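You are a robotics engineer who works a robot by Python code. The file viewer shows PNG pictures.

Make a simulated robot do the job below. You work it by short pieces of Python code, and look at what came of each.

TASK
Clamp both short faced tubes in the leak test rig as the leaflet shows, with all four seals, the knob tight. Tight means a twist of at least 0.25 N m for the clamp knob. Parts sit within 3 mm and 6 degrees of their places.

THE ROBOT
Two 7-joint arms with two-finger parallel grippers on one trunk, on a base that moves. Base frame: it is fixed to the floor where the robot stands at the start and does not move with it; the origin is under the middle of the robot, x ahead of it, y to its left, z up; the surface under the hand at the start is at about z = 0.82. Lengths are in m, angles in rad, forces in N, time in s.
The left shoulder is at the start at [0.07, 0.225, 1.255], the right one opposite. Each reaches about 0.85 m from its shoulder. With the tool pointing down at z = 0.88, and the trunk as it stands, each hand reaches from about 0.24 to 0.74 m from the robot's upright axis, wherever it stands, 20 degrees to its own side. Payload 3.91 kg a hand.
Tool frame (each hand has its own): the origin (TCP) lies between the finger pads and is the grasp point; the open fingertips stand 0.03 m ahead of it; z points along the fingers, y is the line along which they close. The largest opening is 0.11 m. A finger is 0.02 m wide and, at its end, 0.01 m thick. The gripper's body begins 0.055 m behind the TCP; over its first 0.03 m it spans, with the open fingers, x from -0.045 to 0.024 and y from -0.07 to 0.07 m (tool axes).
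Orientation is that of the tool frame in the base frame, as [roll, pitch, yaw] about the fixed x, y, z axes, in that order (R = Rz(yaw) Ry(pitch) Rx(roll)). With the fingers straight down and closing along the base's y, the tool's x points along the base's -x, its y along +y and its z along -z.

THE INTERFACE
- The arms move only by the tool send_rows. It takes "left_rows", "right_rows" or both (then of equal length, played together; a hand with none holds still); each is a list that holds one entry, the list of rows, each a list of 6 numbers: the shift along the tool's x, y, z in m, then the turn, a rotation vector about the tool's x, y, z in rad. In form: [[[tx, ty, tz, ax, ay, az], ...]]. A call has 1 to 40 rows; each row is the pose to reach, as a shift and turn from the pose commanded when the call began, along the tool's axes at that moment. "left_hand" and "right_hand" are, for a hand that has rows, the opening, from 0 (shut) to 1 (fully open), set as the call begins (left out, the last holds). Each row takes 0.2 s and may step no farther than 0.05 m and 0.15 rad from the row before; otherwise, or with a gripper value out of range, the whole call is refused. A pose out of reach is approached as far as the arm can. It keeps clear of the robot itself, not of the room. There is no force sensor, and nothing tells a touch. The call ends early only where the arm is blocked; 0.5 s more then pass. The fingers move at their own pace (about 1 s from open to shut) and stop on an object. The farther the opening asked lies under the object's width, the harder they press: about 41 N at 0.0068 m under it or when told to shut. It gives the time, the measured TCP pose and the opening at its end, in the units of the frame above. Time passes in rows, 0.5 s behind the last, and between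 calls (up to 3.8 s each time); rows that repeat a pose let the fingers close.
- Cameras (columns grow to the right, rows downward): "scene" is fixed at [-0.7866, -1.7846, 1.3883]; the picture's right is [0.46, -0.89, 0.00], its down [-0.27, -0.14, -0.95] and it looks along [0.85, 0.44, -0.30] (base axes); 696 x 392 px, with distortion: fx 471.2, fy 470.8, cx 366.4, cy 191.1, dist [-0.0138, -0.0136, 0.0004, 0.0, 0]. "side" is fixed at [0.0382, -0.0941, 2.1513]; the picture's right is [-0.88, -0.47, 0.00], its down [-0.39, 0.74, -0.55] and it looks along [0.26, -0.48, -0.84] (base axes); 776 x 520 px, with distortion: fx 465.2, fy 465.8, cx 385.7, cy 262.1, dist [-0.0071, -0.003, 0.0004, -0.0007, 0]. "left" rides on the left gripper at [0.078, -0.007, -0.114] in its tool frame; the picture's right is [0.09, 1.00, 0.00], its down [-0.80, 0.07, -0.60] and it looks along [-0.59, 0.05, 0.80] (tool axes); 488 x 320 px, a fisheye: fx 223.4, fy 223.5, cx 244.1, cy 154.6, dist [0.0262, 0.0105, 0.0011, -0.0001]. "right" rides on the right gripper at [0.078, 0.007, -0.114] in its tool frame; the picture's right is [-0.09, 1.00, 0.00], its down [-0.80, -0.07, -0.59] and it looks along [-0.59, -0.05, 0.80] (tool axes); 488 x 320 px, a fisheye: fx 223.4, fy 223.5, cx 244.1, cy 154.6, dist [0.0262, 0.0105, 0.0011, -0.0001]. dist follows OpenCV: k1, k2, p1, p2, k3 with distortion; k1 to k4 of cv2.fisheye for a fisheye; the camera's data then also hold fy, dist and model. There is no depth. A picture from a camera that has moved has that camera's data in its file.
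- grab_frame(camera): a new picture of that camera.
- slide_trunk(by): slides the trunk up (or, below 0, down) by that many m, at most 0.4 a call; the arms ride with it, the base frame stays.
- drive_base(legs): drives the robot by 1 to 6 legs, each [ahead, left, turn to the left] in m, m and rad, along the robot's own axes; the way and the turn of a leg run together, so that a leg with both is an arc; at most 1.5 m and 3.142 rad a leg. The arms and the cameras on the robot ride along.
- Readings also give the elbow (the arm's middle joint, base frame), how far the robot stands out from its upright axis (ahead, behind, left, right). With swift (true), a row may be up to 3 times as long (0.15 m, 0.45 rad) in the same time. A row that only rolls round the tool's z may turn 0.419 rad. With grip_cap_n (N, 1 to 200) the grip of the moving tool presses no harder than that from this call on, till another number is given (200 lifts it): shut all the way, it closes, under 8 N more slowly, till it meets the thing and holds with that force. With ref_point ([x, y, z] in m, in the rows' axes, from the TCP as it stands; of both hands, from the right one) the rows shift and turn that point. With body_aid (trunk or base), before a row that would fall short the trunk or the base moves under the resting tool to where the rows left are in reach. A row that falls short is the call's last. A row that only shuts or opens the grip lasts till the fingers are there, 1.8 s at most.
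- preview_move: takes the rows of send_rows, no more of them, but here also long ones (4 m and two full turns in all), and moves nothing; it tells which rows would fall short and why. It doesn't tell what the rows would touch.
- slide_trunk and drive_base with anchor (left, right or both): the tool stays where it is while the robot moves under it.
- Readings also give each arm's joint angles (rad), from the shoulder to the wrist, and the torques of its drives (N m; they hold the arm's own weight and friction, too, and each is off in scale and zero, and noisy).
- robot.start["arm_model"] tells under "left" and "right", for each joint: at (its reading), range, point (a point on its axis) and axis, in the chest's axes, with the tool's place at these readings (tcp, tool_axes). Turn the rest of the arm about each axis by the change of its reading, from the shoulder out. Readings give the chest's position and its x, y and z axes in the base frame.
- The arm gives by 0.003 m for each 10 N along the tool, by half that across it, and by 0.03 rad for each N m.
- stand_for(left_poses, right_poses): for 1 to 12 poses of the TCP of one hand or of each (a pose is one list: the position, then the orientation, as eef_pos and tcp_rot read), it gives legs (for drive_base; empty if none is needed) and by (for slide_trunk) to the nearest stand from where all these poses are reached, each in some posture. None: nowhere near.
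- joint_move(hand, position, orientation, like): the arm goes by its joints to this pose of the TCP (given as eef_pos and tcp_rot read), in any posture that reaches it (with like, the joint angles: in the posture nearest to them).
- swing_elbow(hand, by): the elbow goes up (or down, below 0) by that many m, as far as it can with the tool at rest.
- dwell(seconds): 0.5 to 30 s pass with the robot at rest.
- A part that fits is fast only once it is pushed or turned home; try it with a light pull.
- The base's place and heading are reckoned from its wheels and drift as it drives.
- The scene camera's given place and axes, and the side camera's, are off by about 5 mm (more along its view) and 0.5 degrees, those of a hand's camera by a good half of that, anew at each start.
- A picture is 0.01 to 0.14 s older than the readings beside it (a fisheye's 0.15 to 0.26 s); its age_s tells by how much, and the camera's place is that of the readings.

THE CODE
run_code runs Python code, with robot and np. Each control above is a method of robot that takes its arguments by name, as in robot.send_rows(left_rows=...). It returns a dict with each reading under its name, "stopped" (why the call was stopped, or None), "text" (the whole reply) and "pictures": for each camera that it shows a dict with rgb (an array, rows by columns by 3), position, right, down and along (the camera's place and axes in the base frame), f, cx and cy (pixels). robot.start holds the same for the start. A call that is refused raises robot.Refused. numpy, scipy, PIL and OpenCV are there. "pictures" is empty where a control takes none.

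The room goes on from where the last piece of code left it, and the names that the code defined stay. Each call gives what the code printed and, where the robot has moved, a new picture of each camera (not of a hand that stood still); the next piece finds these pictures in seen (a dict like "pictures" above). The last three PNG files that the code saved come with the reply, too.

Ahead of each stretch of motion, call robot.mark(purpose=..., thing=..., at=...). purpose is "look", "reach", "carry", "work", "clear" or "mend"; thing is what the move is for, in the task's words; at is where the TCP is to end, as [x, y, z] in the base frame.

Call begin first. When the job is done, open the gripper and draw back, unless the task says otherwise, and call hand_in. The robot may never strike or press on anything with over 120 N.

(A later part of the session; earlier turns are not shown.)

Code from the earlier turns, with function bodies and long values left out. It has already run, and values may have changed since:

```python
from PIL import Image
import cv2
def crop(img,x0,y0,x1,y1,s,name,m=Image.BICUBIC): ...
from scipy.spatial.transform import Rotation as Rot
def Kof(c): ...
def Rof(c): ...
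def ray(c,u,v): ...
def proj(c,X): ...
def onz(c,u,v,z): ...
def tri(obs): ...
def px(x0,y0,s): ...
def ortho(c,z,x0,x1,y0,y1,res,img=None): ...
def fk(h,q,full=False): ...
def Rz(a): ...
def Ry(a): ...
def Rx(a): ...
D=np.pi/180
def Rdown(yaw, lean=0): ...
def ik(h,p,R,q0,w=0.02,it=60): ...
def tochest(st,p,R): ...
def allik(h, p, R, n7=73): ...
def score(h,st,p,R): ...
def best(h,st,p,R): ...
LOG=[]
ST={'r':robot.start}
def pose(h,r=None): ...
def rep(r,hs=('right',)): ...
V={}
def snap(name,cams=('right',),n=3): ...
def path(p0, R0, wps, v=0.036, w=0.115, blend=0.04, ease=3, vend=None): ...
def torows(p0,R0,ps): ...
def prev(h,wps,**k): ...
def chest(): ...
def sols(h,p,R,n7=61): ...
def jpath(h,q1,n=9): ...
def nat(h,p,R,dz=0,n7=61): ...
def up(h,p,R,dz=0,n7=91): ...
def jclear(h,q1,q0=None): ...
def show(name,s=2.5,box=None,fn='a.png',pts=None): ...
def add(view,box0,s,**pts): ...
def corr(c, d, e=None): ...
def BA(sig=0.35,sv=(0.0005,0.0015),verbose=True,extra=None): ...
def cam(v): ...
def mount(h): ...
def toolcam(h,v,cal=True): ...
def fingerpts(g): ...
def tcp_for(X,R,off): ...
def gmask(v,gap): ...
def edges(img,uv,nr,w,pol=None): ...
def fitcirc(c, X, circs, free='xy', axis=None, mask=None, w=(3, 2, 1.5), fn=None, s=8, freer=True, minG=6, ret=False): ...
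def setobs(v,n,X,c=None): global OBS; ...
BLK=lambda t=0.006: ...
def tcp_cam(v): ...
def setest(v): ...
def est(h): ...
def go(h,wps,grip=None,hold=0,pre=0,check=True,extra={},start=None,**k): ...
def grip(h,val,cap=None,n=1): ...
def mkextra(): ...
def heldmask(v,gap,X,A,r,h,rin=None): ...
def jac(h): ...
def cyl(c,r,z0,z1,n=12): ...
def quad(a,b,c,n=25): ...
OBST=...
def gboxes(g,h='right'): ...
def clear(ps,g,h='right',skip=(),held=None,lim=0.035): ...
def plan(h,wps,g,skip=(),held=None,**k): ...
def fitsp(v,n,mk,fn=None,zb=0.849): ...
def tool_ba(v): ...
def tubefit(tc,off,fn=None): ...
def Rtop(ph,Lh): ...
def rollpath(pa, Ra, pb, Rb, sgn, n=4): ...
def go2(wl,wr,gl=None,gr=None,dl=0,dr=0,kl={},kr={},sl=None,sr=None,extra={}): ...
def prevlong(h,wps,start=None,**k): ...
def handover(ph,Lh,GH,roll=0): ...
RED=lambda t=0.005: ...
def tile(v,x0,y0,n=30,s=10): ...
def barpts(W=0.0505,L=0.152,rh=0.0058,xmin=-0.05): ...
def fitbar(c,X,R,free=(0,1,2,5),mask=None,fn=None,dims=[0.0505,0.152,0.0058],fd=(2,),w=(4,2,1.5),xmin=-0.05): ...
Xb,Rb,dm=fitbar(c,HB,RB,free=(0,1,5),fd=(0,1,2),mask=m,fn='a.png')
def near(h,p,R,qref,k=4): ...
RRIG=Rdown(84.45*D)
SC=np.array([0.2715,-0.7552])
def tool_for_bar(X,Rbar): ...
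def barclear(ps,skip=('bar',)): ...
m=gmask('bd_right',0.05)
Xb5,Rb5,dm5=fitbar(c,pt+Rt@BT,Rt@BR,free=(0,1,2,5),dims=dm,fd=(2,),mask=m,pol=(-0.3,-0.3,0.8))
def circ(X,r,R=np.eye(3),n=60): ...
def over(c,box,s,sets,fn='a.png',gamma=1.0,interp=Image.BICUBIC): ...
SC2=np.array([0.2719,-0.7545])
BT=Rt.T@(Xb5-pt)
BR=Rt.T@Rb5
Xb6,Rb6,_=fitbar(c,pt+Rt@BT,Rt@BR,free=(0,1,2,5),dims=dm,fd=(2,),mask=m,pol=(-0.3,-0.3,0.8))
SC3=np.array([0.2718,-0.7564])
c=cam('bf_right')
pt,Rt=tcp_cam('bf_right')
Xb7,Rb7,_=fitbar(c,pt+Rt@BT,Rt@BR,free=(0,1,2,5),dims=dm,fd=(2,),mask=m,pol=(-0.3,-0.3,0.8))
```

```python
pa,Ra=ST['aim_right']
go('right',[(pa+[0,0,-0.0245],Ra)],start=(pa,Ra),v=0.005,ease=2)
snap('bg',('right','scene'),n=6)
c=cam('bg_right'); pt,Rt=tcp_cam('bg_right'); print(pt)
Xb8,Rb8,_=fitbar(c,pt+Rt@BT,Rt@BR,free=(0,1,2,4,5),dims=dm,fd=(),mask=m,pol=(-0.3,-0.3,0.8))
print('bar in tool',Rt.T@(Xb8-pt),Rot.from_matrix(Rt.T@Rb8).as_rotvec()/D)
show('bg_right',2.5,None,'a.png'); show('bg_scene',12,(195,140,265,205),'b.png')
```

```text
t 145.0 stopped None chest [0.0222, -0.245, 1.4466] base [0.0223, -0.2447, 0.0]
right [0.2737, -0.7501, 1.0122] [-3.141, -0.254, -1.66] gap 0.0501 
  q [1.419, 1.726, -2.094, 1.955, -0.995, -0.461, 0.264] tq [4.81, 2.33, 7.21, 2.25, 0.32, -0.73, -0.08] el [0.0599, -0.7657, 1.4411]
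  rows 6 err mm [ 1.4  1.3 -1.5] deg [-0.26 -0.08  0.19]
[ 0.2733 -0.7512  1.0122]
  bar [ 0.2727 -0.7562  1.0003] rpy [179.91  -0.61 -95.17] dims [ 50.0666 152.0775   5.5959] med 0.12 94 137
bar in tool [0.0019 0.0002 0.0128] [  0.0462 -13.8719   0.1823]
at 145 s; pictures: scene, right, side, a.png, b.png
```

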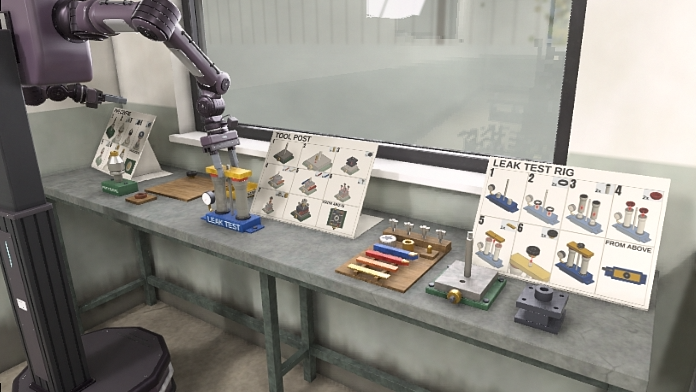

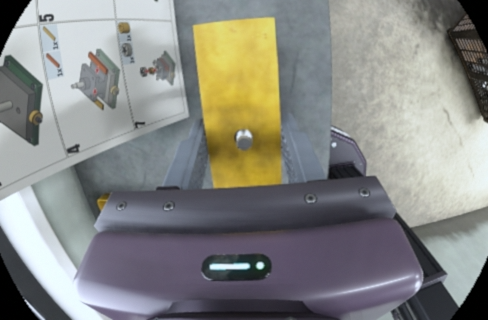

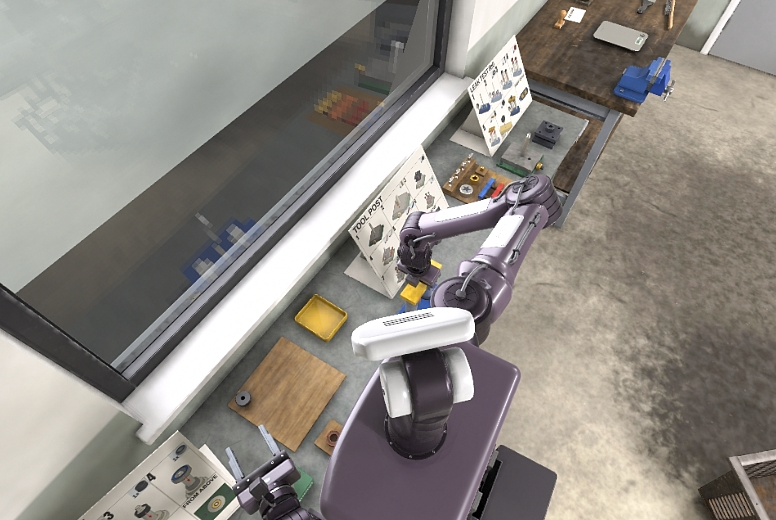

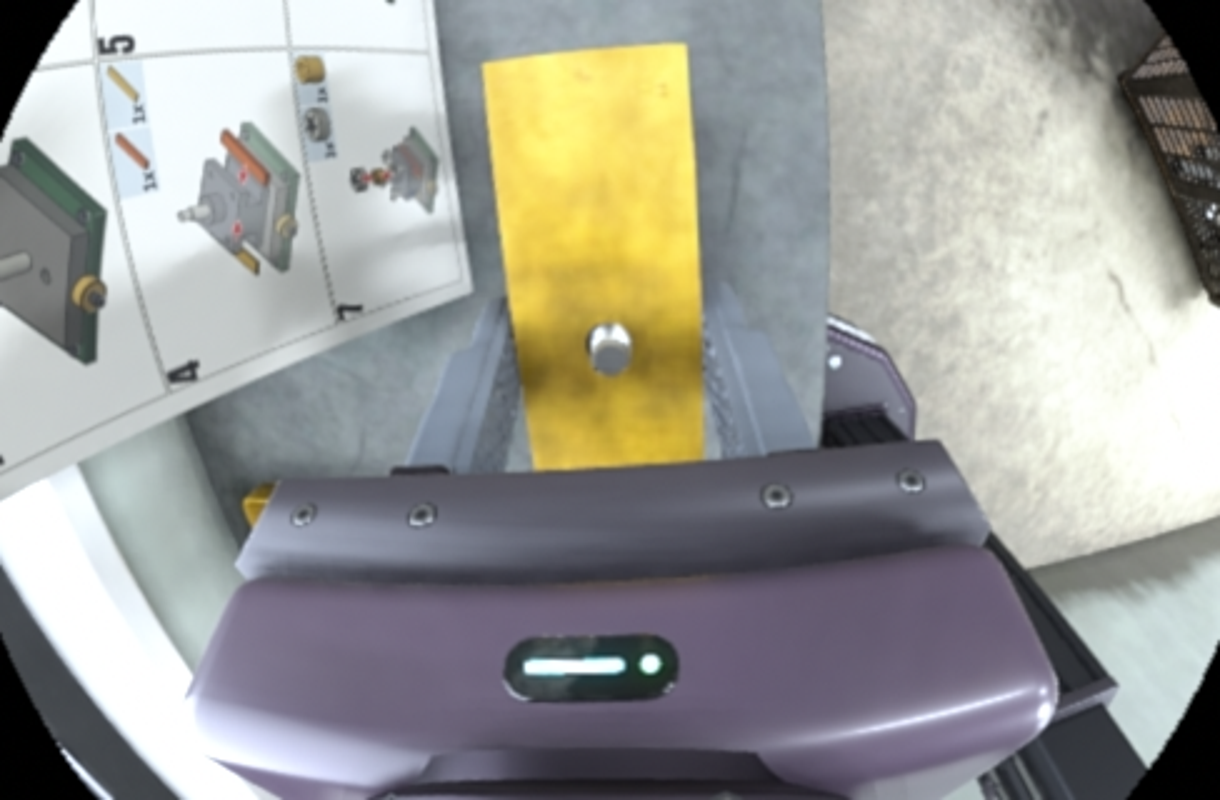

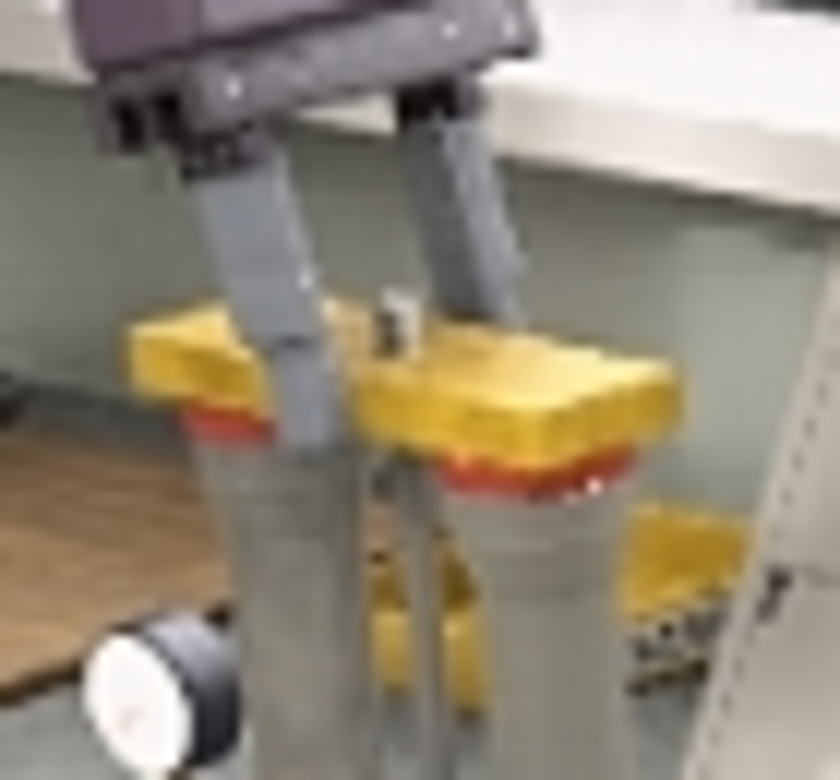

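```python
pa,Ra=ST['aim_right']
go('right',[(pa+[-0.0009,-0.0003,-0.0050],Rz(-0.2*D)@Ra)],start=(pa,Ra),v=0.002,ease=1)
snap('bh',('right','scene'),n=6)
c=cam('bh_right'); pt,Rt=tcp_cam('bh_right'); print(pt)
Xb9,Rb9,_=fitbar(c,pt+Rt@BT,Rt@BR,free=(0,1,2,4,5),dims=dm,fd=(),mask=m,pol=(-0.3,-0.3,0.8))
print('bar in tool',Rt.T@(Xb9-pt),Rot.from_matrix(Rt.T@Rb9).as_rotvec()/D)
show('bh_right',15,(222,118,266,162),'a.png'); show('bh_scene',12,(195,140,265,205),'b.png')
```

```text
t 145.8 stopped None chest [0.022, -0.2432, 1.4484] base [0.0223, -0.2447, 0.0]
right [0.2734, -0.7498, 1.0105] [-3.141, -0.252, -1.66] gap 0.0501 
  q [1.415, 1.723, -2.096, 1.95, -0.986, -0.456, 0.258] tq [2.32, 2.32, 4.69, 1.65, 0.24, -0.12, -0.04] el [0.0599, -0.7657, 1.4411]
  rows 3 err mm [2.  1.9 1.8] deg [-0.15 -0.09  0.39]
[ 0.273  -0.7497  1.0112]
  bar [ 0.2725 -0.7546  0.9992] rpy [179.98  -0.73 -95.12] dims [ 50.0666 152.0775   5.5959] med 0.13 93 137
bar in tool [0.0019 0.0001 0.0128] [  0.0407 -13.6622   0.2213]
at 146 s; pictures: scene, side, a.png, b.png
```

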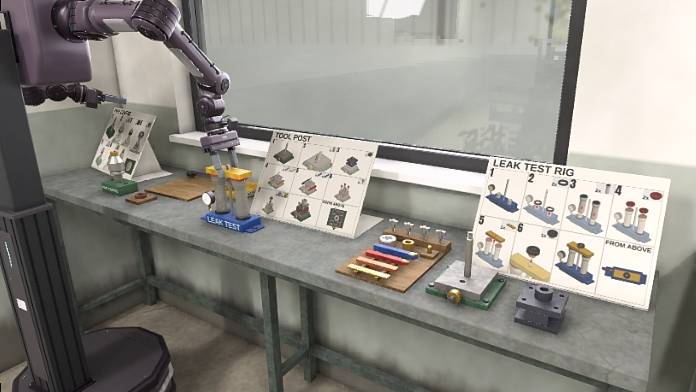

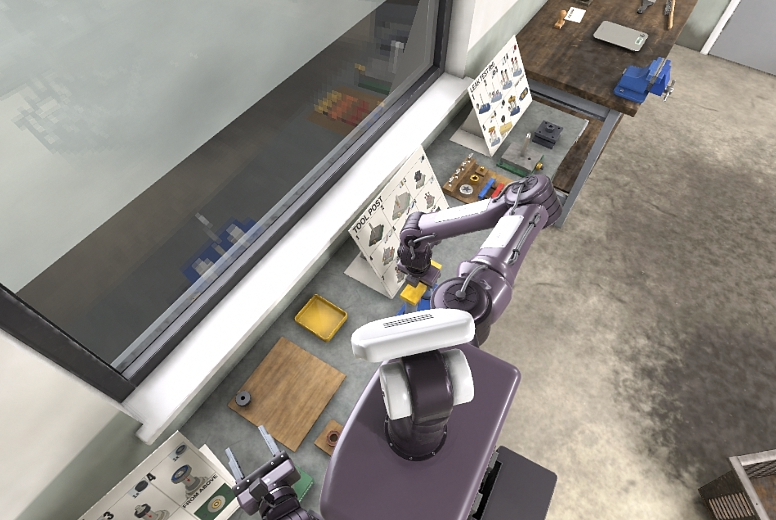

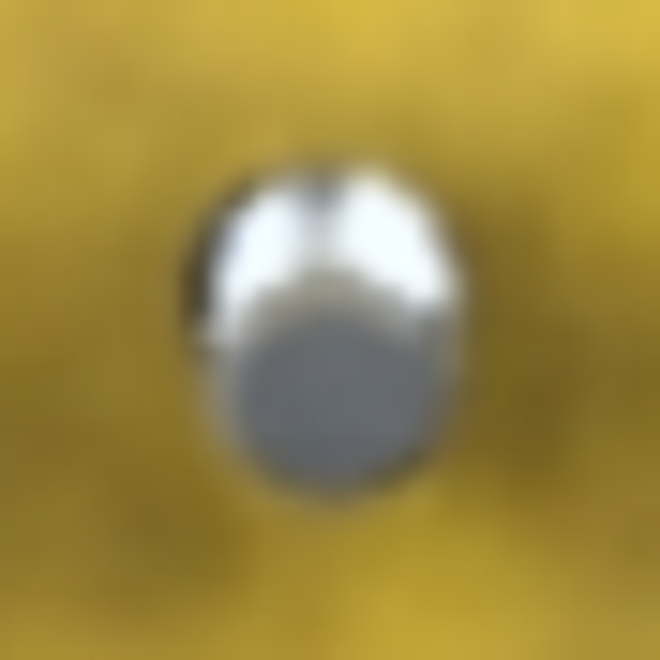

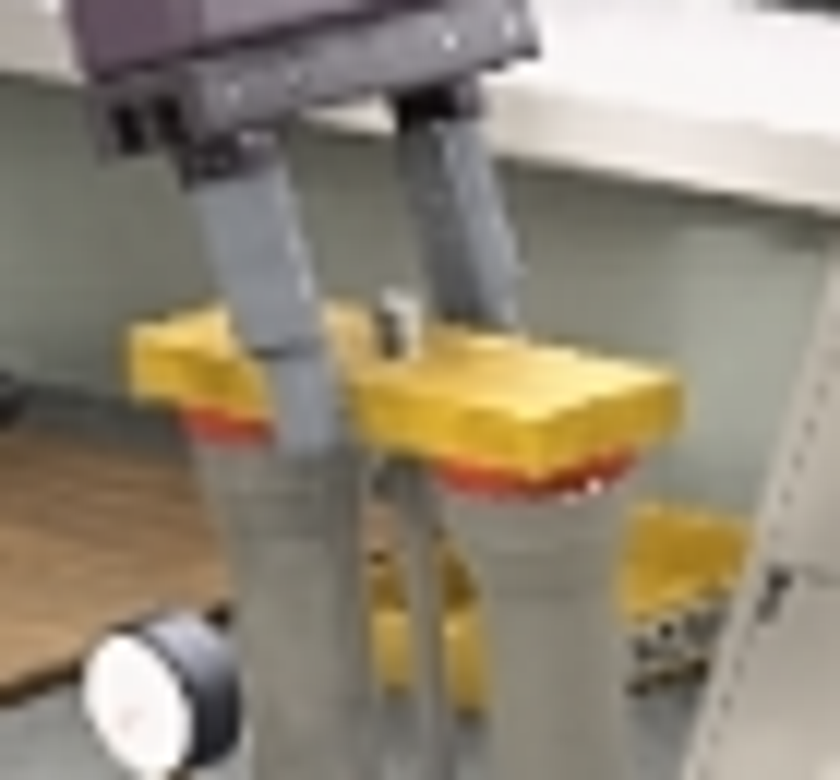

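```python
u,v=px(222,118,15)(338,408)
o,d=ray(c,u,v)
for h in (0.010,0.012,0.014,0.016,0.018,0.02):
    print(h,np.round((onz(c,u,v,Xb9[2]+h)-Xb9)@Rb9*1000,1), 'stud top dia if so',np.linalg.norm(onz(c,*px(222,118,15)(232,408),Xb9[2]+h)-onz(c,*px(222,118,15)(444,408),Xb9[2]+h)))
# scene view check, aligned on the red seals in an earlier picture
cs=V['bh_scene']; 
print(proj(cs,[[0.2765,-0.7072,0.983],[0.2672,-0.8026,0.983]]))
im=[np.array(Image.fromarray(V[k]['rgb'][160:195,200:255]).resize((55*16,35*16),Image.LANCZOS)) for k in('bd_scene','bh_scene')]
Image.fromarray(np.vstack(im)).save('a.png')
```

```text
0.01 [ -1.8   0.7 -10. ] stud top dia if so 0.00888274559786405
0.012 [ -1.    0.8 -12. ] stud top dia if so 0.008748372079630841
0.014 [ -0.3   0.9 -14. ] stud top dia if so 0.008613998561397666
0.016 [  0.4   1.  -16. ] stud top dia if so 0.008479625043164511
0.018 [  1.2   1.1 -18. ] stud top dia if so 0.008345251524931355
0.02 [  1.9   1.2 -20. ] stud top dia if so 0.008210878006698162
[[217.9169 174.856 ]
 [239.0223 179.4341]]
at 146 s; pictures: a.png
```

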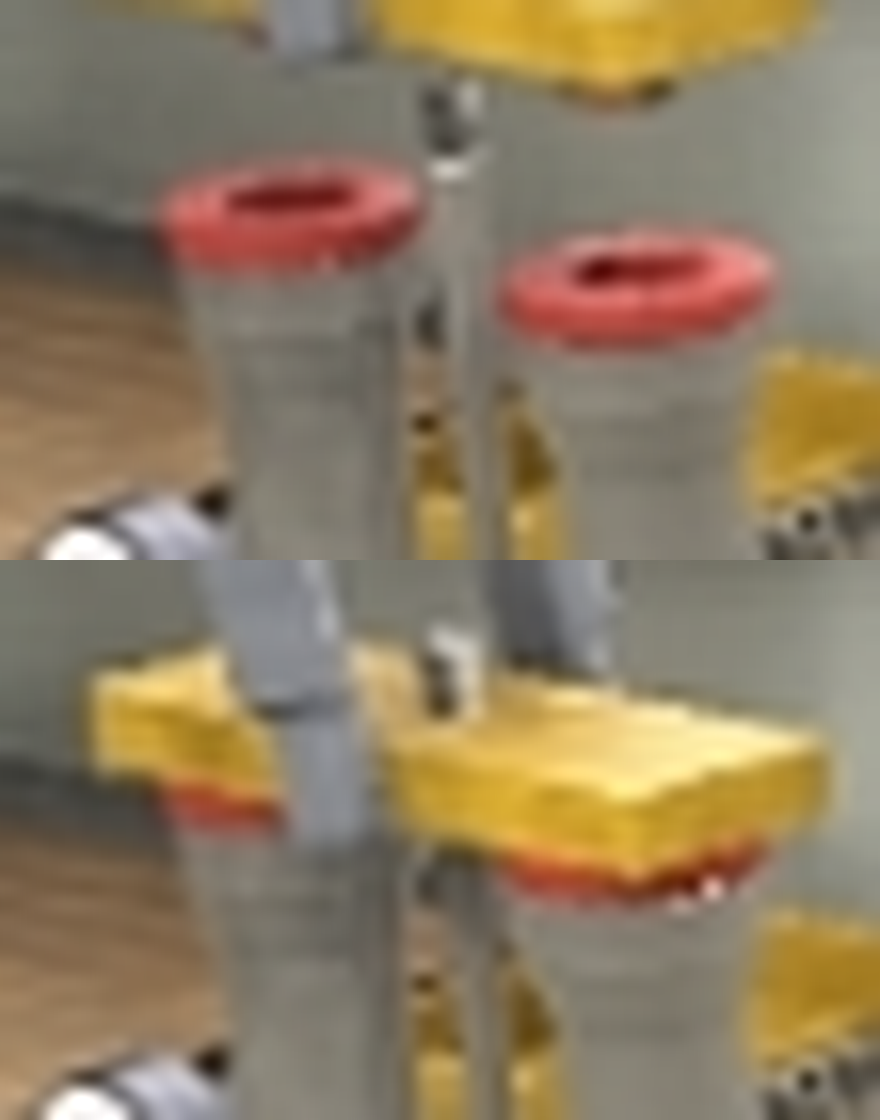

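```python
cs=dict(V['bh_scene']); cs['cx']+=0.1; cs['cy']-=3.05
def boxpts(Xc,R,t,n=30):
    P=[]
    for z in (0,-t):
        for a,b in (((-.076,.025),(.076,.025)),((.076,.025),(.076,-.025)),((.076,-.025),(-.076,-.025)),((-.076,-.025),(-.076,.025))):
            for s in np.linspace(0,1,n): P.append([a[0]+(b[0]-a[0])*s,a[1]+(b[1]-a[1])*s,z])
    return np.array(Xc)+np.array(P)@R.T
C0=np.array([0.27185,-0.7549,0.983])
over(cs,(200,158,258,190),22,[(boxpts(C0,RRIG,0.016),(0,255,0)),(circ(C0+0.048*RRIG[:,0]-[0,0,0.007],0.025),(0,255,255)),(circ(C0-0.048*RRIG[:,0]-[0,0,0.007],0.025),(0,255,255)),(circ(C0+[0,0,0.034],0.004,n=12),(255,0,255))],interp=Image.LANCZOS)
cs2=dict(cs); cs2['rgb']=V['bd_scene']['rgb']
over(cs2,(200,148,258,185),22,[(boxpts(Xb5-[0,0,0.016],Rb5,0.016),(0,255,0)),(circ(C0+0.048*RRIG[:,0]-[0,0,0.007],0.025),(0,255,255)),(circ(C0-0.048*RRIG[:,0]-[0,0,0.007],0.025),(0,255,255)),(circ(C0+[0,0,0.034],0.004,n=12),(255,0,255))],interp=Image.LANCZOS,fn='b.png')
```

```text
at 146 s; pictures: a.png, b.png
```

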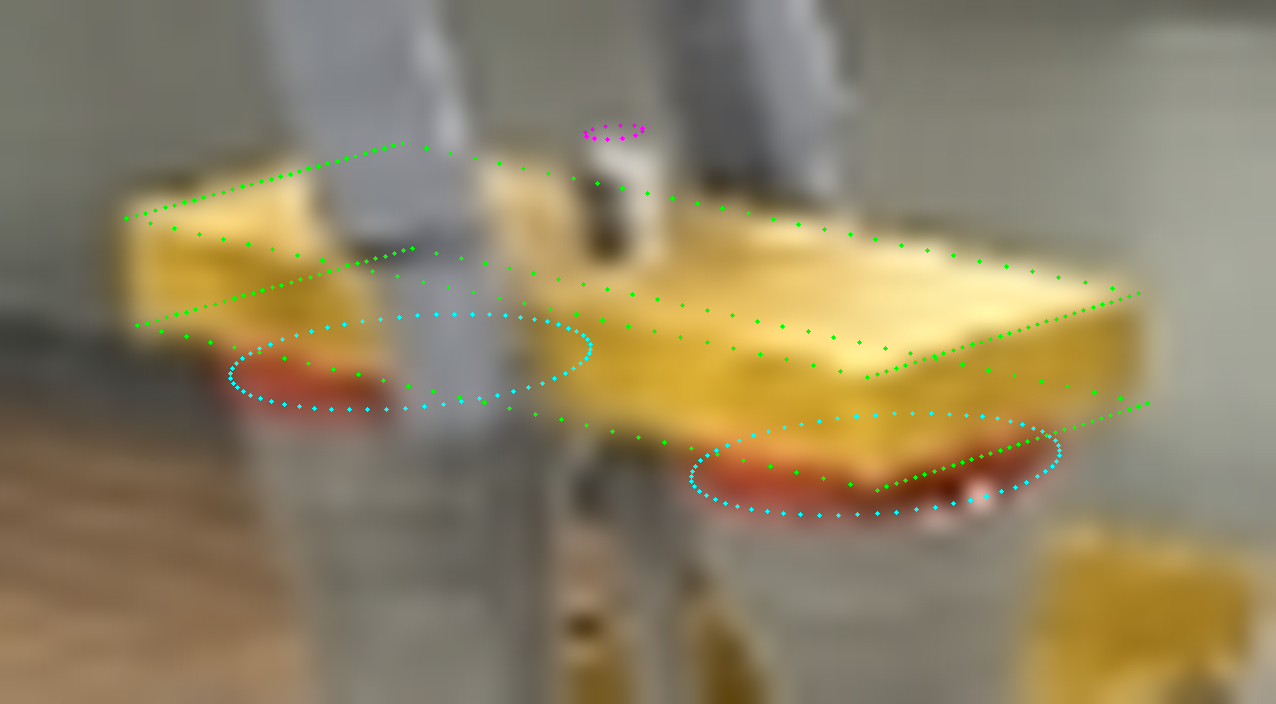

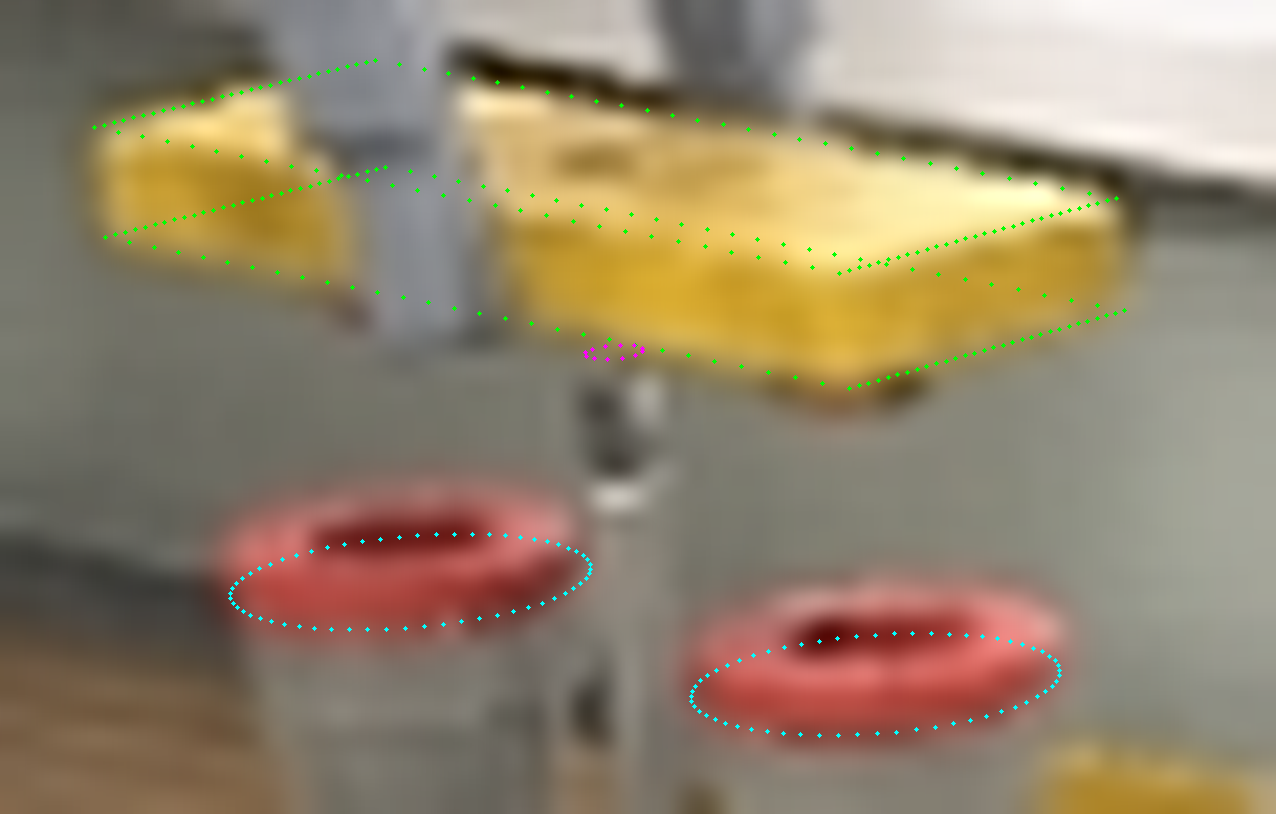

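```python
K0=np.array([0.5735,-0.2548,0.8536])
T=[];KV={}
for v in V:
    if not v.endswith(('_right','_left')): continue
    c_=cam(v); Y=(K0-c_['position'])@Rof(c_).T; u,w=proj(c_,K0)[0]
    if Y[2]>0 and 30<u<458 and 15<w<175 and np.linalg.norm(Y)<0.40:
        n=int(0.07/np.linalg.norm(Y)*223); KV[v]=(int(u-n/2),int(w-n/2),n)
        im=np.array(Image.fromarray(V[v]['rgb']).crop((KV[v][0],KV[v][1],KV[v][0]+n,KV[v][1]+n)).resize((300,300),Image.BICUBIC))
        im=(255*(im/255.)**0.65).astype(np.uint8)
        cv2.putText(im,v,(3,14),cv2.FONT_HERSHEY_SIMPLEX,0.55,(255,255,0),2); T.append(im)
while len(T)%5: T.append(np.zeros_like(T[0]))
Image.fromarray(np.vstack([np.hstack(T[i:i+5]) for i in range(0,len(T),5)])).save('a.png')
for k,X in OBST.items(): print(k,X.min(0),X.max(0))
```

```text
stud [ 0.2668 -0.7588  0.85  ] [ 0.2768 -0.7502  1.019 ]
gauge [ 0.2713 -0.655   0.85  ] [ 0.3173 -0.609   0.906 ]
toolleaf [ 0.325 -1.17   0.826] [ 0.512 -0.745  1.088]
pcleaf [ 0.42  -0.1    0.826] [0.642 0.3   1.085]
pc [ 0.299 -0.151  0.85 ] [ 0.365 -0.085  0.985]
sill [ 0.5715 -0.9     0.95  ] [ 0.7065 -0.05    0.98  ]
bar [ 0.464 -0.383  0.856] [ 0.5255 -0.228   0.856 ]
tubeR [ 0.2422 -0.8278  0.855 ] [ 0.2922 -0.7778  0.983 ]
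tubeL [ 0.2515 -0.7322  0.855 ] [ 0.3015 -0.6822  0.983 ]
at 146 s; pictures: a.png
```

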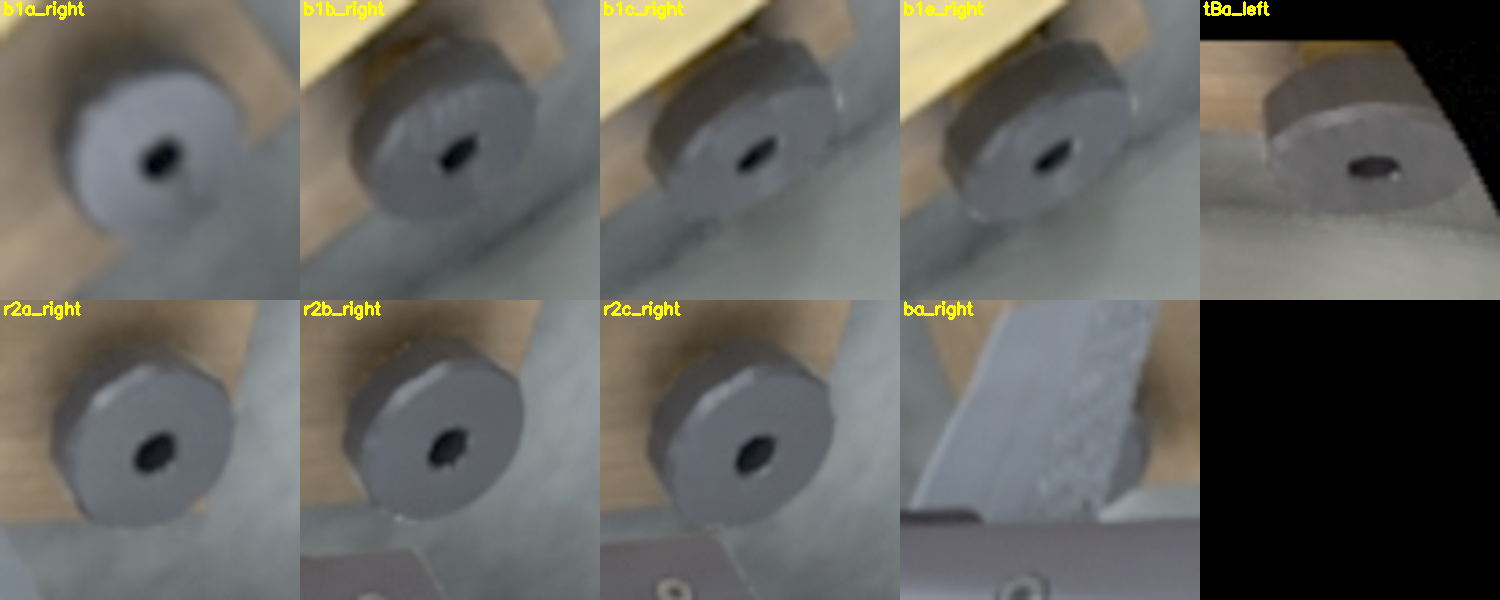

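```python
OBST['bar']=boxpts(C0,RRIG,0.016,n=25)
p0,R0=tcp_cam('bh_right')
RK=Rdown(-5.5*D)
wps=[(p0+[0,0.004,0.05],R0,0.02),(np.array([0.37,-0.56,1.055]),Rdown(52*D),0.08),(np.array([0.535,-0.295,0.965]),RK,0.05),(np.array([0.5725,-0.2548,0.925]),RK,0.015),(np.array([0.5725,-0.2548,0.903]),RK)]
plan('right',wps,0.068)
plan('right',wps+[(np.array([0.5735,-0.2548,0.868]),RK)],0.068)
near('right',np.array([0.5735,-0.2548,0.868]),RK,np.array([1.1,-0.1,-2.0,0.6,-1.0,0,2.3]))
```

```text
21 rows; 56 {'stud': (0.028, 'f1', 0), 'sill': (0.018, 'body', 55), 'bar': (0.008, 't1', 0), 'tubeR': (0.028, 't1', 0), 'tubeL': (0.029, 't2', 0)} every row is in reach
22 rows; 59 {'stud': (0.028, 'f1', 0), 'sill': (0.016, 'body2', 58), 'bar': (0.008, 't1', 0), 'tubeR': (0.028, 't1', 0), 'tubeL': (0.029, 't2', 0)} every row is in reach
   [ 0.82 -0.25 -0.46  0.18 -0.31 -0.99  0.85  0.31 -0.38  1.26]
   [ 0.78 -0.24 -0.43  0.24 -0.27 -1.02  0.8   0.3  -0.38  1.26]
   [ 0.76 -0.25 -0.41  0.27 -0.22 -1.05  0.75  0.3  -0.38  1.25]
   [ 0.75 -0.25 -0.38  0.29 -0.18 -1.06  0.7   0.3  -0.38  1.25]
at 146 s; pictures: scene, side
```

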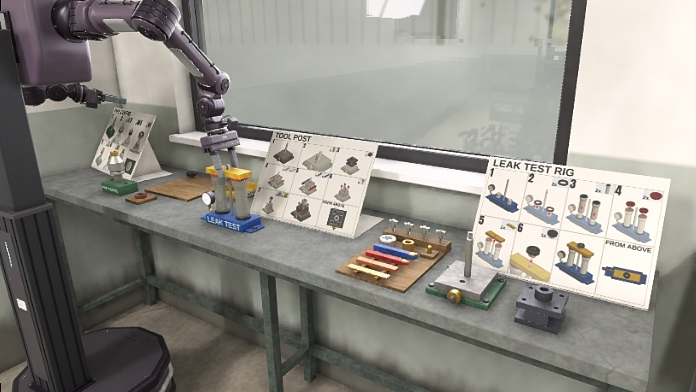

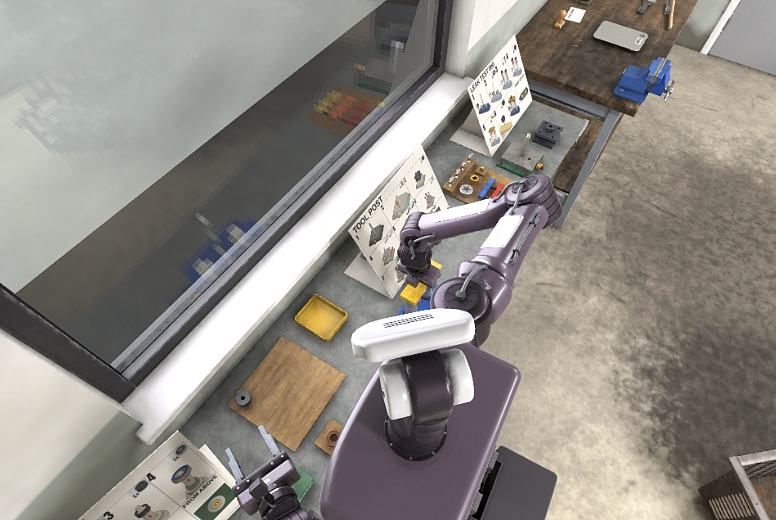

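```python
for dz in (0,0.04,0.08):
    print('trunk -',dz)
    s=sols('right',np.array([0.5735,-0.2548,0.868+dz]),RK,61); print(np.round(s[::max(1,len(s)//9)],2))
    s=sols('right',np.array([0.272,-0.755,1.04+dz]),Rdown(84*D),61); s=s[s[:,2]<0]; print(np.round(s[::max(1,len(s)//7)],2))
print([ (r['clock'],r['right_joint angles']) for r in LOG[-16:-8]])
```

```text
trunk - 0
[[ 0.76 -0.34 -0.14  0.23  0.28 -1.02  0.2   0.3  -0.36  1.26]
 [ 0.73 -0.32 -0.21  0.29  0.19 -1.06  0.3   0.29 -0.37  1.25]
 [ 0.71 -0.3  -0.26  0.32  0.1  -1.08  0.4   0.29 -0.37  1.25]
 [ 0.71 -0.28 -0.3   0.33  0.   -1.08  0.5   0.29 -0.38  1.24]
 [ 0.73 -0.26 -0.34  0.32 -0.09 -1.08  0.6   0.29 -0.38  1.24]
 [ 0.75 -0.25 -0.38  0.29 -0.18 -1.06  0.7   0.3  -0.38  1.25]
 [ 0.78 -0.24 -0.43  0.24 -0.27 -1.02  0.8   0.3  -0.38  1.26]]
[[ 2.    1.97 -2.34  1.84 -1.26 -0.25  0.    0.   -0.75  1.39]
 [ 1.44  1.84 -1.98  1.87 -1.05 -0.12  0.1   0.03 -0.76  1.45]
 [ 0.67  1.82 -1.39  1.9  -0.85 -0.02  0.2   0.06 -0.76  1.49]
 [ 0.09  1.89 -0.96  1.92 -0.67  0.05  0.3   0.09 -0.76  1.53]
 [-0.25  2.   -0.77  1.93 -0.49  0.1   0.4   0.13 -0.74  1.55]
 [-0.47  2.12 -0.69  1.94 -0.31  0.13  0.5   0.17 -0.73  1.57]
 [-0.64  2.24 -0.67  1.95 -0.13  0.15  0.6   0.21 -0.71  1.58]
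 [-0.78  2.36 -0.68  1.95  0.05  0.15  0.7   0.24 -0.69  1.58]
 [-0.91  2.48 -0.71  1.95  0.23  0.14  0.8   0.28 -0.66  1.58]]
trunk - 0.04
[[ 1.1  -0.4   2.08  0.23  0.9   0.5  -1.6   0.33 -0.36  1.31]
 [ 0.6  -0.35 -0.21  0.6   0.49 -1.23  0.    0.26 -0.36  1.23]
 [ 0.57 -0.29 -0.28  0.66  0.3  -1.28  0.2   0.26 -0.37  1.22]
 [ 0.57 -0.25 -0.32  0.69  0.11 -1.3   0.4   0.26 -0.39  1.21]
 [ 0.58 -0.21 -0.36  0.69 -0.09 -1.3   0.6   0.26 -0.4   1.21]
 [ 0.61 -0.18 -0.39  0.66 -0.29 -1.28  0.8   0.27 -0.4   1.22]
 [ 0.66 -0.15 -0.45  0.61 -0.48 -1.23  1.    0.28 -0.41  1.23]
 [ 0.74 -0.14 -0.53  0.52 -0.66 -1.15  1.2   0.3  -0.41  1.24]
 [ 0.84 -0.14 -0.68  0.39 -0.81 -1.    1.4   0.32 -0.41  1.26]
 [ 1.1  -0.34 -2.45  0.2  -0.91  0.51  2.6   0.33 -0.35  1.31]
 [ 1.2  -0.29 -2.55  0.42 -0.78  0.53  2.8   0.35 -0.37  1.33]]
[[ 1.55  1.92 -1.91  1.93 -1.22 -0.12  0.1   0.   -0.75  1.44]
 [ 0.81  1.9  -1.39  1.97 -0.98  0.01  0.2   0.03 -0.76  1.5 ]
 [ 0.27  1.97 -1.03  1.99 -0.76  0.09  0.3   0.07 -0.75  1.55]
 [-0.07  2.09 -0.86  2.01 -0.55  0.15  0.4   0.11 -0.73  1.58]
 [-0.3   2.21 -0.79  2.02 -0.35  0.19  0.5   0.15 -0.72  1.6 ]
 [-0.48  2.33 -0.77  2.02 -0.14  0.21  0.6   0.19 -0.69  1.62]
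 [-0.64  2.45 -0.78  2.03  0.06  0.21  0.7   0.23 -0.67  1.62]]
trunk - 0.08
[[ 0.59 -0.39 -0.21  0.71  0.81 -1.3  -0.3   0.26 -0.35  1.23]
 [ 0.54 -0.31 -0.32  0.82  0.53 -1.4   0.    0.25 -0.37  1.21]
 [ 0.51 -0.24 -0.35  0.88  0.22 -1.44  0.3   0.25 -0.39  1.21]
 [ 0.53 -0.2  -0.35  0.89 -0.1  -1.44  0.6   0.25 -0.4   1.2 ]
 [ 0.57 -0.16 -0.36  0.84 -0.42 -1.42  0.9   0.26 -0.41  1.21]
 [ 0.65 -0.13 -0.41  0.75 -0.71 -1.34  1.2   0.28 -0.42  1.22]
 [ 0.78 -0.1  -0.56  0.62 -0.96 -1.18  1.5   0.31 -0.43  1.25]
 [ 0.95 -0.1  -0.91  0.46 -1.13 -0.84  1.8   0.34 -0.42  1.28]
 [ 1.1  -0.15 -1.45  0.38 -1.19 -0.33  2.1   0.35 -0.4   1.32]
 [ 1.21 -0.16 -1.94  0.48 -1.11  0.09  2.4   0.36 -0.4   1.34]
 [ 1.32 -0.18 -2.3   0.64 -0.93  0.35  2.7   0.37 -0.4   1.36]]
[[ 1.76  1.98 -1.91  1.97 -1.44 -0.13  0.1  -0.01 -0.75  1.42]
 [ 0.92  1.96 -1.36  2.02 -1.11  0.04  0.2   0.01 -0.75  1.51]
 [ 0.39  2.05 -1.04  2.05 -0.85  0.15  0.3   0.05 -0.74  1.57]
 [ 0.07  2.18 -0.9   2.07 -0.61  0.21  0.4   0.09 -0.72  1.61]
 [-0.17  2.3  -0.84  2.08 -0.38  0.26  0.5   0.13 -0.7   1.63]
 [-0.35  2.43 -0.84  2.09 -0.16  0.28  0.6   0.18 -0.67  1.65]
 [-0.52  2.55 -0.86  2.09  0.06  0.28  0.7   0.22 -0.65  1.65]]
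[(112.0, [1.473, 1.794, -2.124, 1.677, -0.918, -0.042, 0.122]), (117.2, [1.147, 0.227, -1.876, 0.88, -1.002, -0.084, 2.318]), (118.4, [1.072, 0.124, -1.902, 0.661, -0.944, -0.028, 2.239]), (119.8, [1.068, 0.129, -1.899, 0.674, -0.939, -0.038, 2.243]), (124.3, [1.368, 1.817, -1.943, 2.025, -1.028, -0.194, 0.883]), (125.6, [1.332, 1.77, -1.99, 1.977, -0.941, -0.197, 0.869]), (126.8, [1.312, 1.745, -2.014, 1.957, -0.894, -0.204, 0.867]), (127.6, [1.311, 1.745, -2.016, 1.957, -0.888, -0.204, 0.866])]
at 146 s; pictures: none, as the robot has not moved
```

```python
pk1=np.array([0.569,-0.2548,1.003])
wps=[(p0+[0,0.004,0.05],R0,0.02),(np.array([0.38,-0.55,1.06]),Rdown(50*D),0.08),(np.array([0.535,-0.295,1.025]),RK,0.04),(pk1,RK)]
plan('right',wps,0.068)
s=sols('right',pk1,RK,61); print(np.round(s[::max(1,len(s)//9)],2))
s=sols('right',np.array([0.5735,-0.2548,0.968]),RK,61); print(np.round(s[::max(1,len(s)//9)],2))
pl,Rl=pose('left'); print(clear([(pl-[0,0,0.10],Rl)],0.062,'left',lim=0.12), ST['r']['left_elbow'])
s=sols('right',np.array([0.272,-0.755,1.04+0.10]),Rdown(84*D),121); s=s[s[:,2]<0]; print(np.round(s[::max(1,len(s)//7)],2))
```

```text
20 rows; 52 {'stud': (0.028, 'f1', 0), 'bar': (0.008, 't1', 0), 'tubeR': (0.028, 't1', 0), 'tubeL': (0.029, 't2', 0)} every row is in reach
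[[ 0.62 -0.4  -0.31  0.8   1.19 -1.44 -0.6   0.26 -0.34  1.24]
 [ 0.54 -0.28 -0.44  0.97  0.81 -1.57 -0.2   0.25 -0.37  1.21]
 [ 0.49 -0.22 -0.42  1.08  0.37 -1.61  0.2   0.24 -0.39  1.2 ]
 [ 0.48 -0.19 -0.34  1.1  -0.11 -1.62  0.6   0.24 -0.4   1.2 ]
 [ 0.53 -0.18 -0.27  1.04 -0.58 -1.6   1.    0.25 -0.41  1.2 ]
 [ 0.63 -0.16 -0.26  0.9  -1.   -1.53  1.4   0.28 -0.41  1.22]
 [ 0.81 -0.09 -0.48  0.72 -1.31 -1.28  1.8   0.31 -0.43  1.25]
 [ 1.09 -0.01 -1.21  0.67 -1.37 -0.57  2.2   0.36 -0.44  1.31]
 [ 1.38 -0.03 -1.99  0.83 -1.14  0.12  2.6   0.38 -0.44  1.38]
 [ 1.59 -0.14 -2.48  0.99 -0.75  0.46  3.    0.38 -0.41  1.44]]
[[ 0.6  -0.4  -0.23  0.75  0.93 -1.34 -0.4   0.26 -0.34  1.23]
 [ 0.54 -0.31 -0.34  0.87  0.65 -1.45 -0.1   0.25 -0.37  1.21]
 [ 0.51 -0.25 -0.37  0.94  0.34 -1.49  0.2   0.24 -0.38  1.2 ]
 [ 0.5  -0.21 -0.36  0.97  0.01 -1.51  0.5   0.25 -0.4   1.2 ]
 [ 0.53 -0.18 -0.33  0.94 -0.33 -1.49  0.8   0.25 -0.41  1.2 ]
 [ 0.6  -0.15 -0.34  0.87 -0.64 -1.45  1.1   0.27 -0.41  1.21]
 [ 0.7  -0.11 -0.41  0.75 -0.92 -1.35  1.4   0.29 -0.42  1.23]
 [ 0.84 -0.08 -0.64  0.61 -1.14 -1.12  1.7   0.32 -0.43  1.26]
 [ 1.02 -0.07 -1.1   0.51 -1.25 -0.67  2.    0.35 -0.43  1.3 ]
 [ 1.19 -0.09 -1.67  0.54 -1.21 -0.15  2.3   0.36 -0.42  1.33]
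 [ 1.33 -0.12 -2.12  0.68 -1.04  0.22  2.6   0.37 -0.41  1.37]
 [ 1.45 -0.17 -2.46  0.82 -0.79  0.45  2.9   0.38 -0.4   1.4 ]]
{'pc': (0.066, 'body', 0)} [0.1721, 0.2461, 1.3239]
[[ 1.38  1.96 -1.6   2.01 -1.36 -0.02  0.15 -0.01 -0.75  1.47]
 [ 0.97  1.98 -1.33  2.04 -1.19  0.07  0.2   0.01 -0.75  1.51]
 [ 0.67  2.03 -1.14  2.05 -1.04  0.13  0.25  0.02 -0.74  1.55]
 [ 0.44  2.09 -1.02  2.07 -0.9   0.18  0.3   0.04 -0.73  1.57]
 [ 0.26  2.16 -0.95  2.08 -0.77  0.22  0.35  0.06 -0.72  1.6 ]
 [ 0.12  2.22 -0.9   2.09 -0.64  0.25  0.4   0.08 -0.71  1.62]
 [-0.    2.29 -0.87  2.1  -0.52  0.28  0.45  0.1  -0.7   1.63]
 [-0.11  2.35 -0.86  2.11 -0.4   0.3   0.5   0.12 -0.69  1.65]
 [-0.21  2.42 -0.86  2.11 -0.28  0.31  0.55  0.15 -0.68  1.66]
 [-0.3   2.48 -0.86  2.11 -0.17  0.32  0.6   0.17 -0.66  1.66]
 [-0.39  2.54 -0.87  2.11 -0.05  0.33  0.65  0.19 -0.65  1.66]]
at 146 s; pictures: scene, side
```

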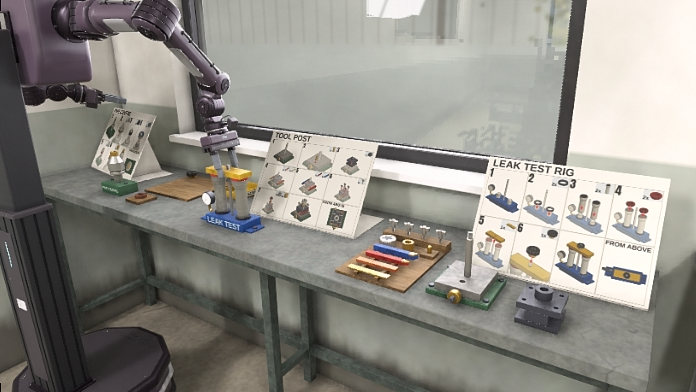

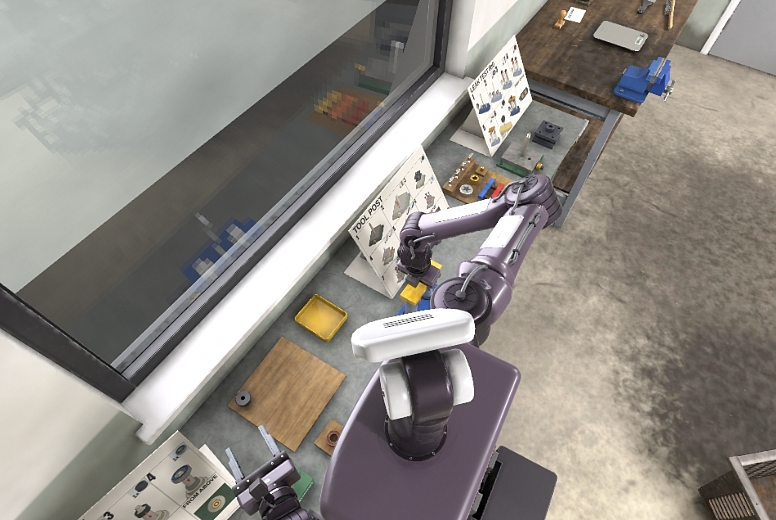

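```python
robot.mark(purpose='clear',thing='yellow clamp bar',at=[float(p0[0]),float(p0[1]+0.004),float(p0[2]+0.05)])
grip('right',0.62)
snap('bi',('right','scene'),n=4)
c=cam('bi_right'); pt,Rt=tcp_cam('bi_right'); print(pt)
m=gmask('bi_right',0.068)
Xb10,Rb10,_=fitbar(c,Xb9,Rb9,free=(0,1,2,5),dims=dm,fd=(),mask=m,pol=(-0.3,-0.3,0.8))
print('bar in tool',Rt.T@(Xb10-pt),Rot.from_matrix(Rt.T@Rb10).as_rotvec()/D)
if abs(ST['r']['right_finger_gap']-0.068)<0.004:
    p0,R0=pt,Rt
    wps=[(p0+[0,0.004,0.05],R0,0.02),(np.array([0.38,-0.55,1.06]),Rdown(50*D),0.08),(np.array([0.535,-0.295,1.025]),RK,0.04),(pk1,RK)]
    robot.mark(purpose='reach',thing='clamp knob',at=[0.5735,-0.2548,0.868])
    go('right',wps,start=(p0,R0))
    snap('ka',('right','scene','side'),n=4)
    show('ka_right',2.5,None,'a.png'); show('ka_scene',10,(185,140,275,240),'b.png')
```

```text
t 146.9 stopped None chest [0.0224, -0.2439, 1.4474] base [0.0223, -0.2447, 0.0]
right [0.2716, -0.7508, 1.007] [3.14, -0.251, -1.666] gap 0.0678 
  q [1.408, 1.717, -2.103, 1.944, -0.974, -0.456, 0.267] tq [3.75, 2.25, 5.4, 1.56, -0.15, -0.34, -0.01] el [0.0634, -0.7658, 1.4394]
[ 0.272  -0.7496  1.0066]
  bar [ 0.2713 -0.7538  0.9992] rpy [179.99  -0.73 -95.4 ] dims [ 50.0666 152.0775   5.5959] med 0.09 115 137
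bar in tool [0.0022 0.0003 0.0082] [  0.0757 -13.6821  -0.0927]
t 152.6 stopped None chest [0.0252, -0.2424, 1.4461] base [0.0223, -0.2447, 0.0]
right [0.5674, -0.2535, 1.0043] [3.141, 0.001, 3.051] gap 0.0678 
  q [1.312, 0.017, -1.791, 0.862, -1.23, -0.056, 2.527] tq [19.02, -0.53, 5.8, 1.17, -0.12, -0.04, -0.07] el [0.3788, -0.4511, 1.3667]
  rows 20 err mm [-1.6  1.3  1.3] deg [ 0.03 -0.06  0.31]
at 153 s; pictures: scene, right, side, a.png, b.png
```

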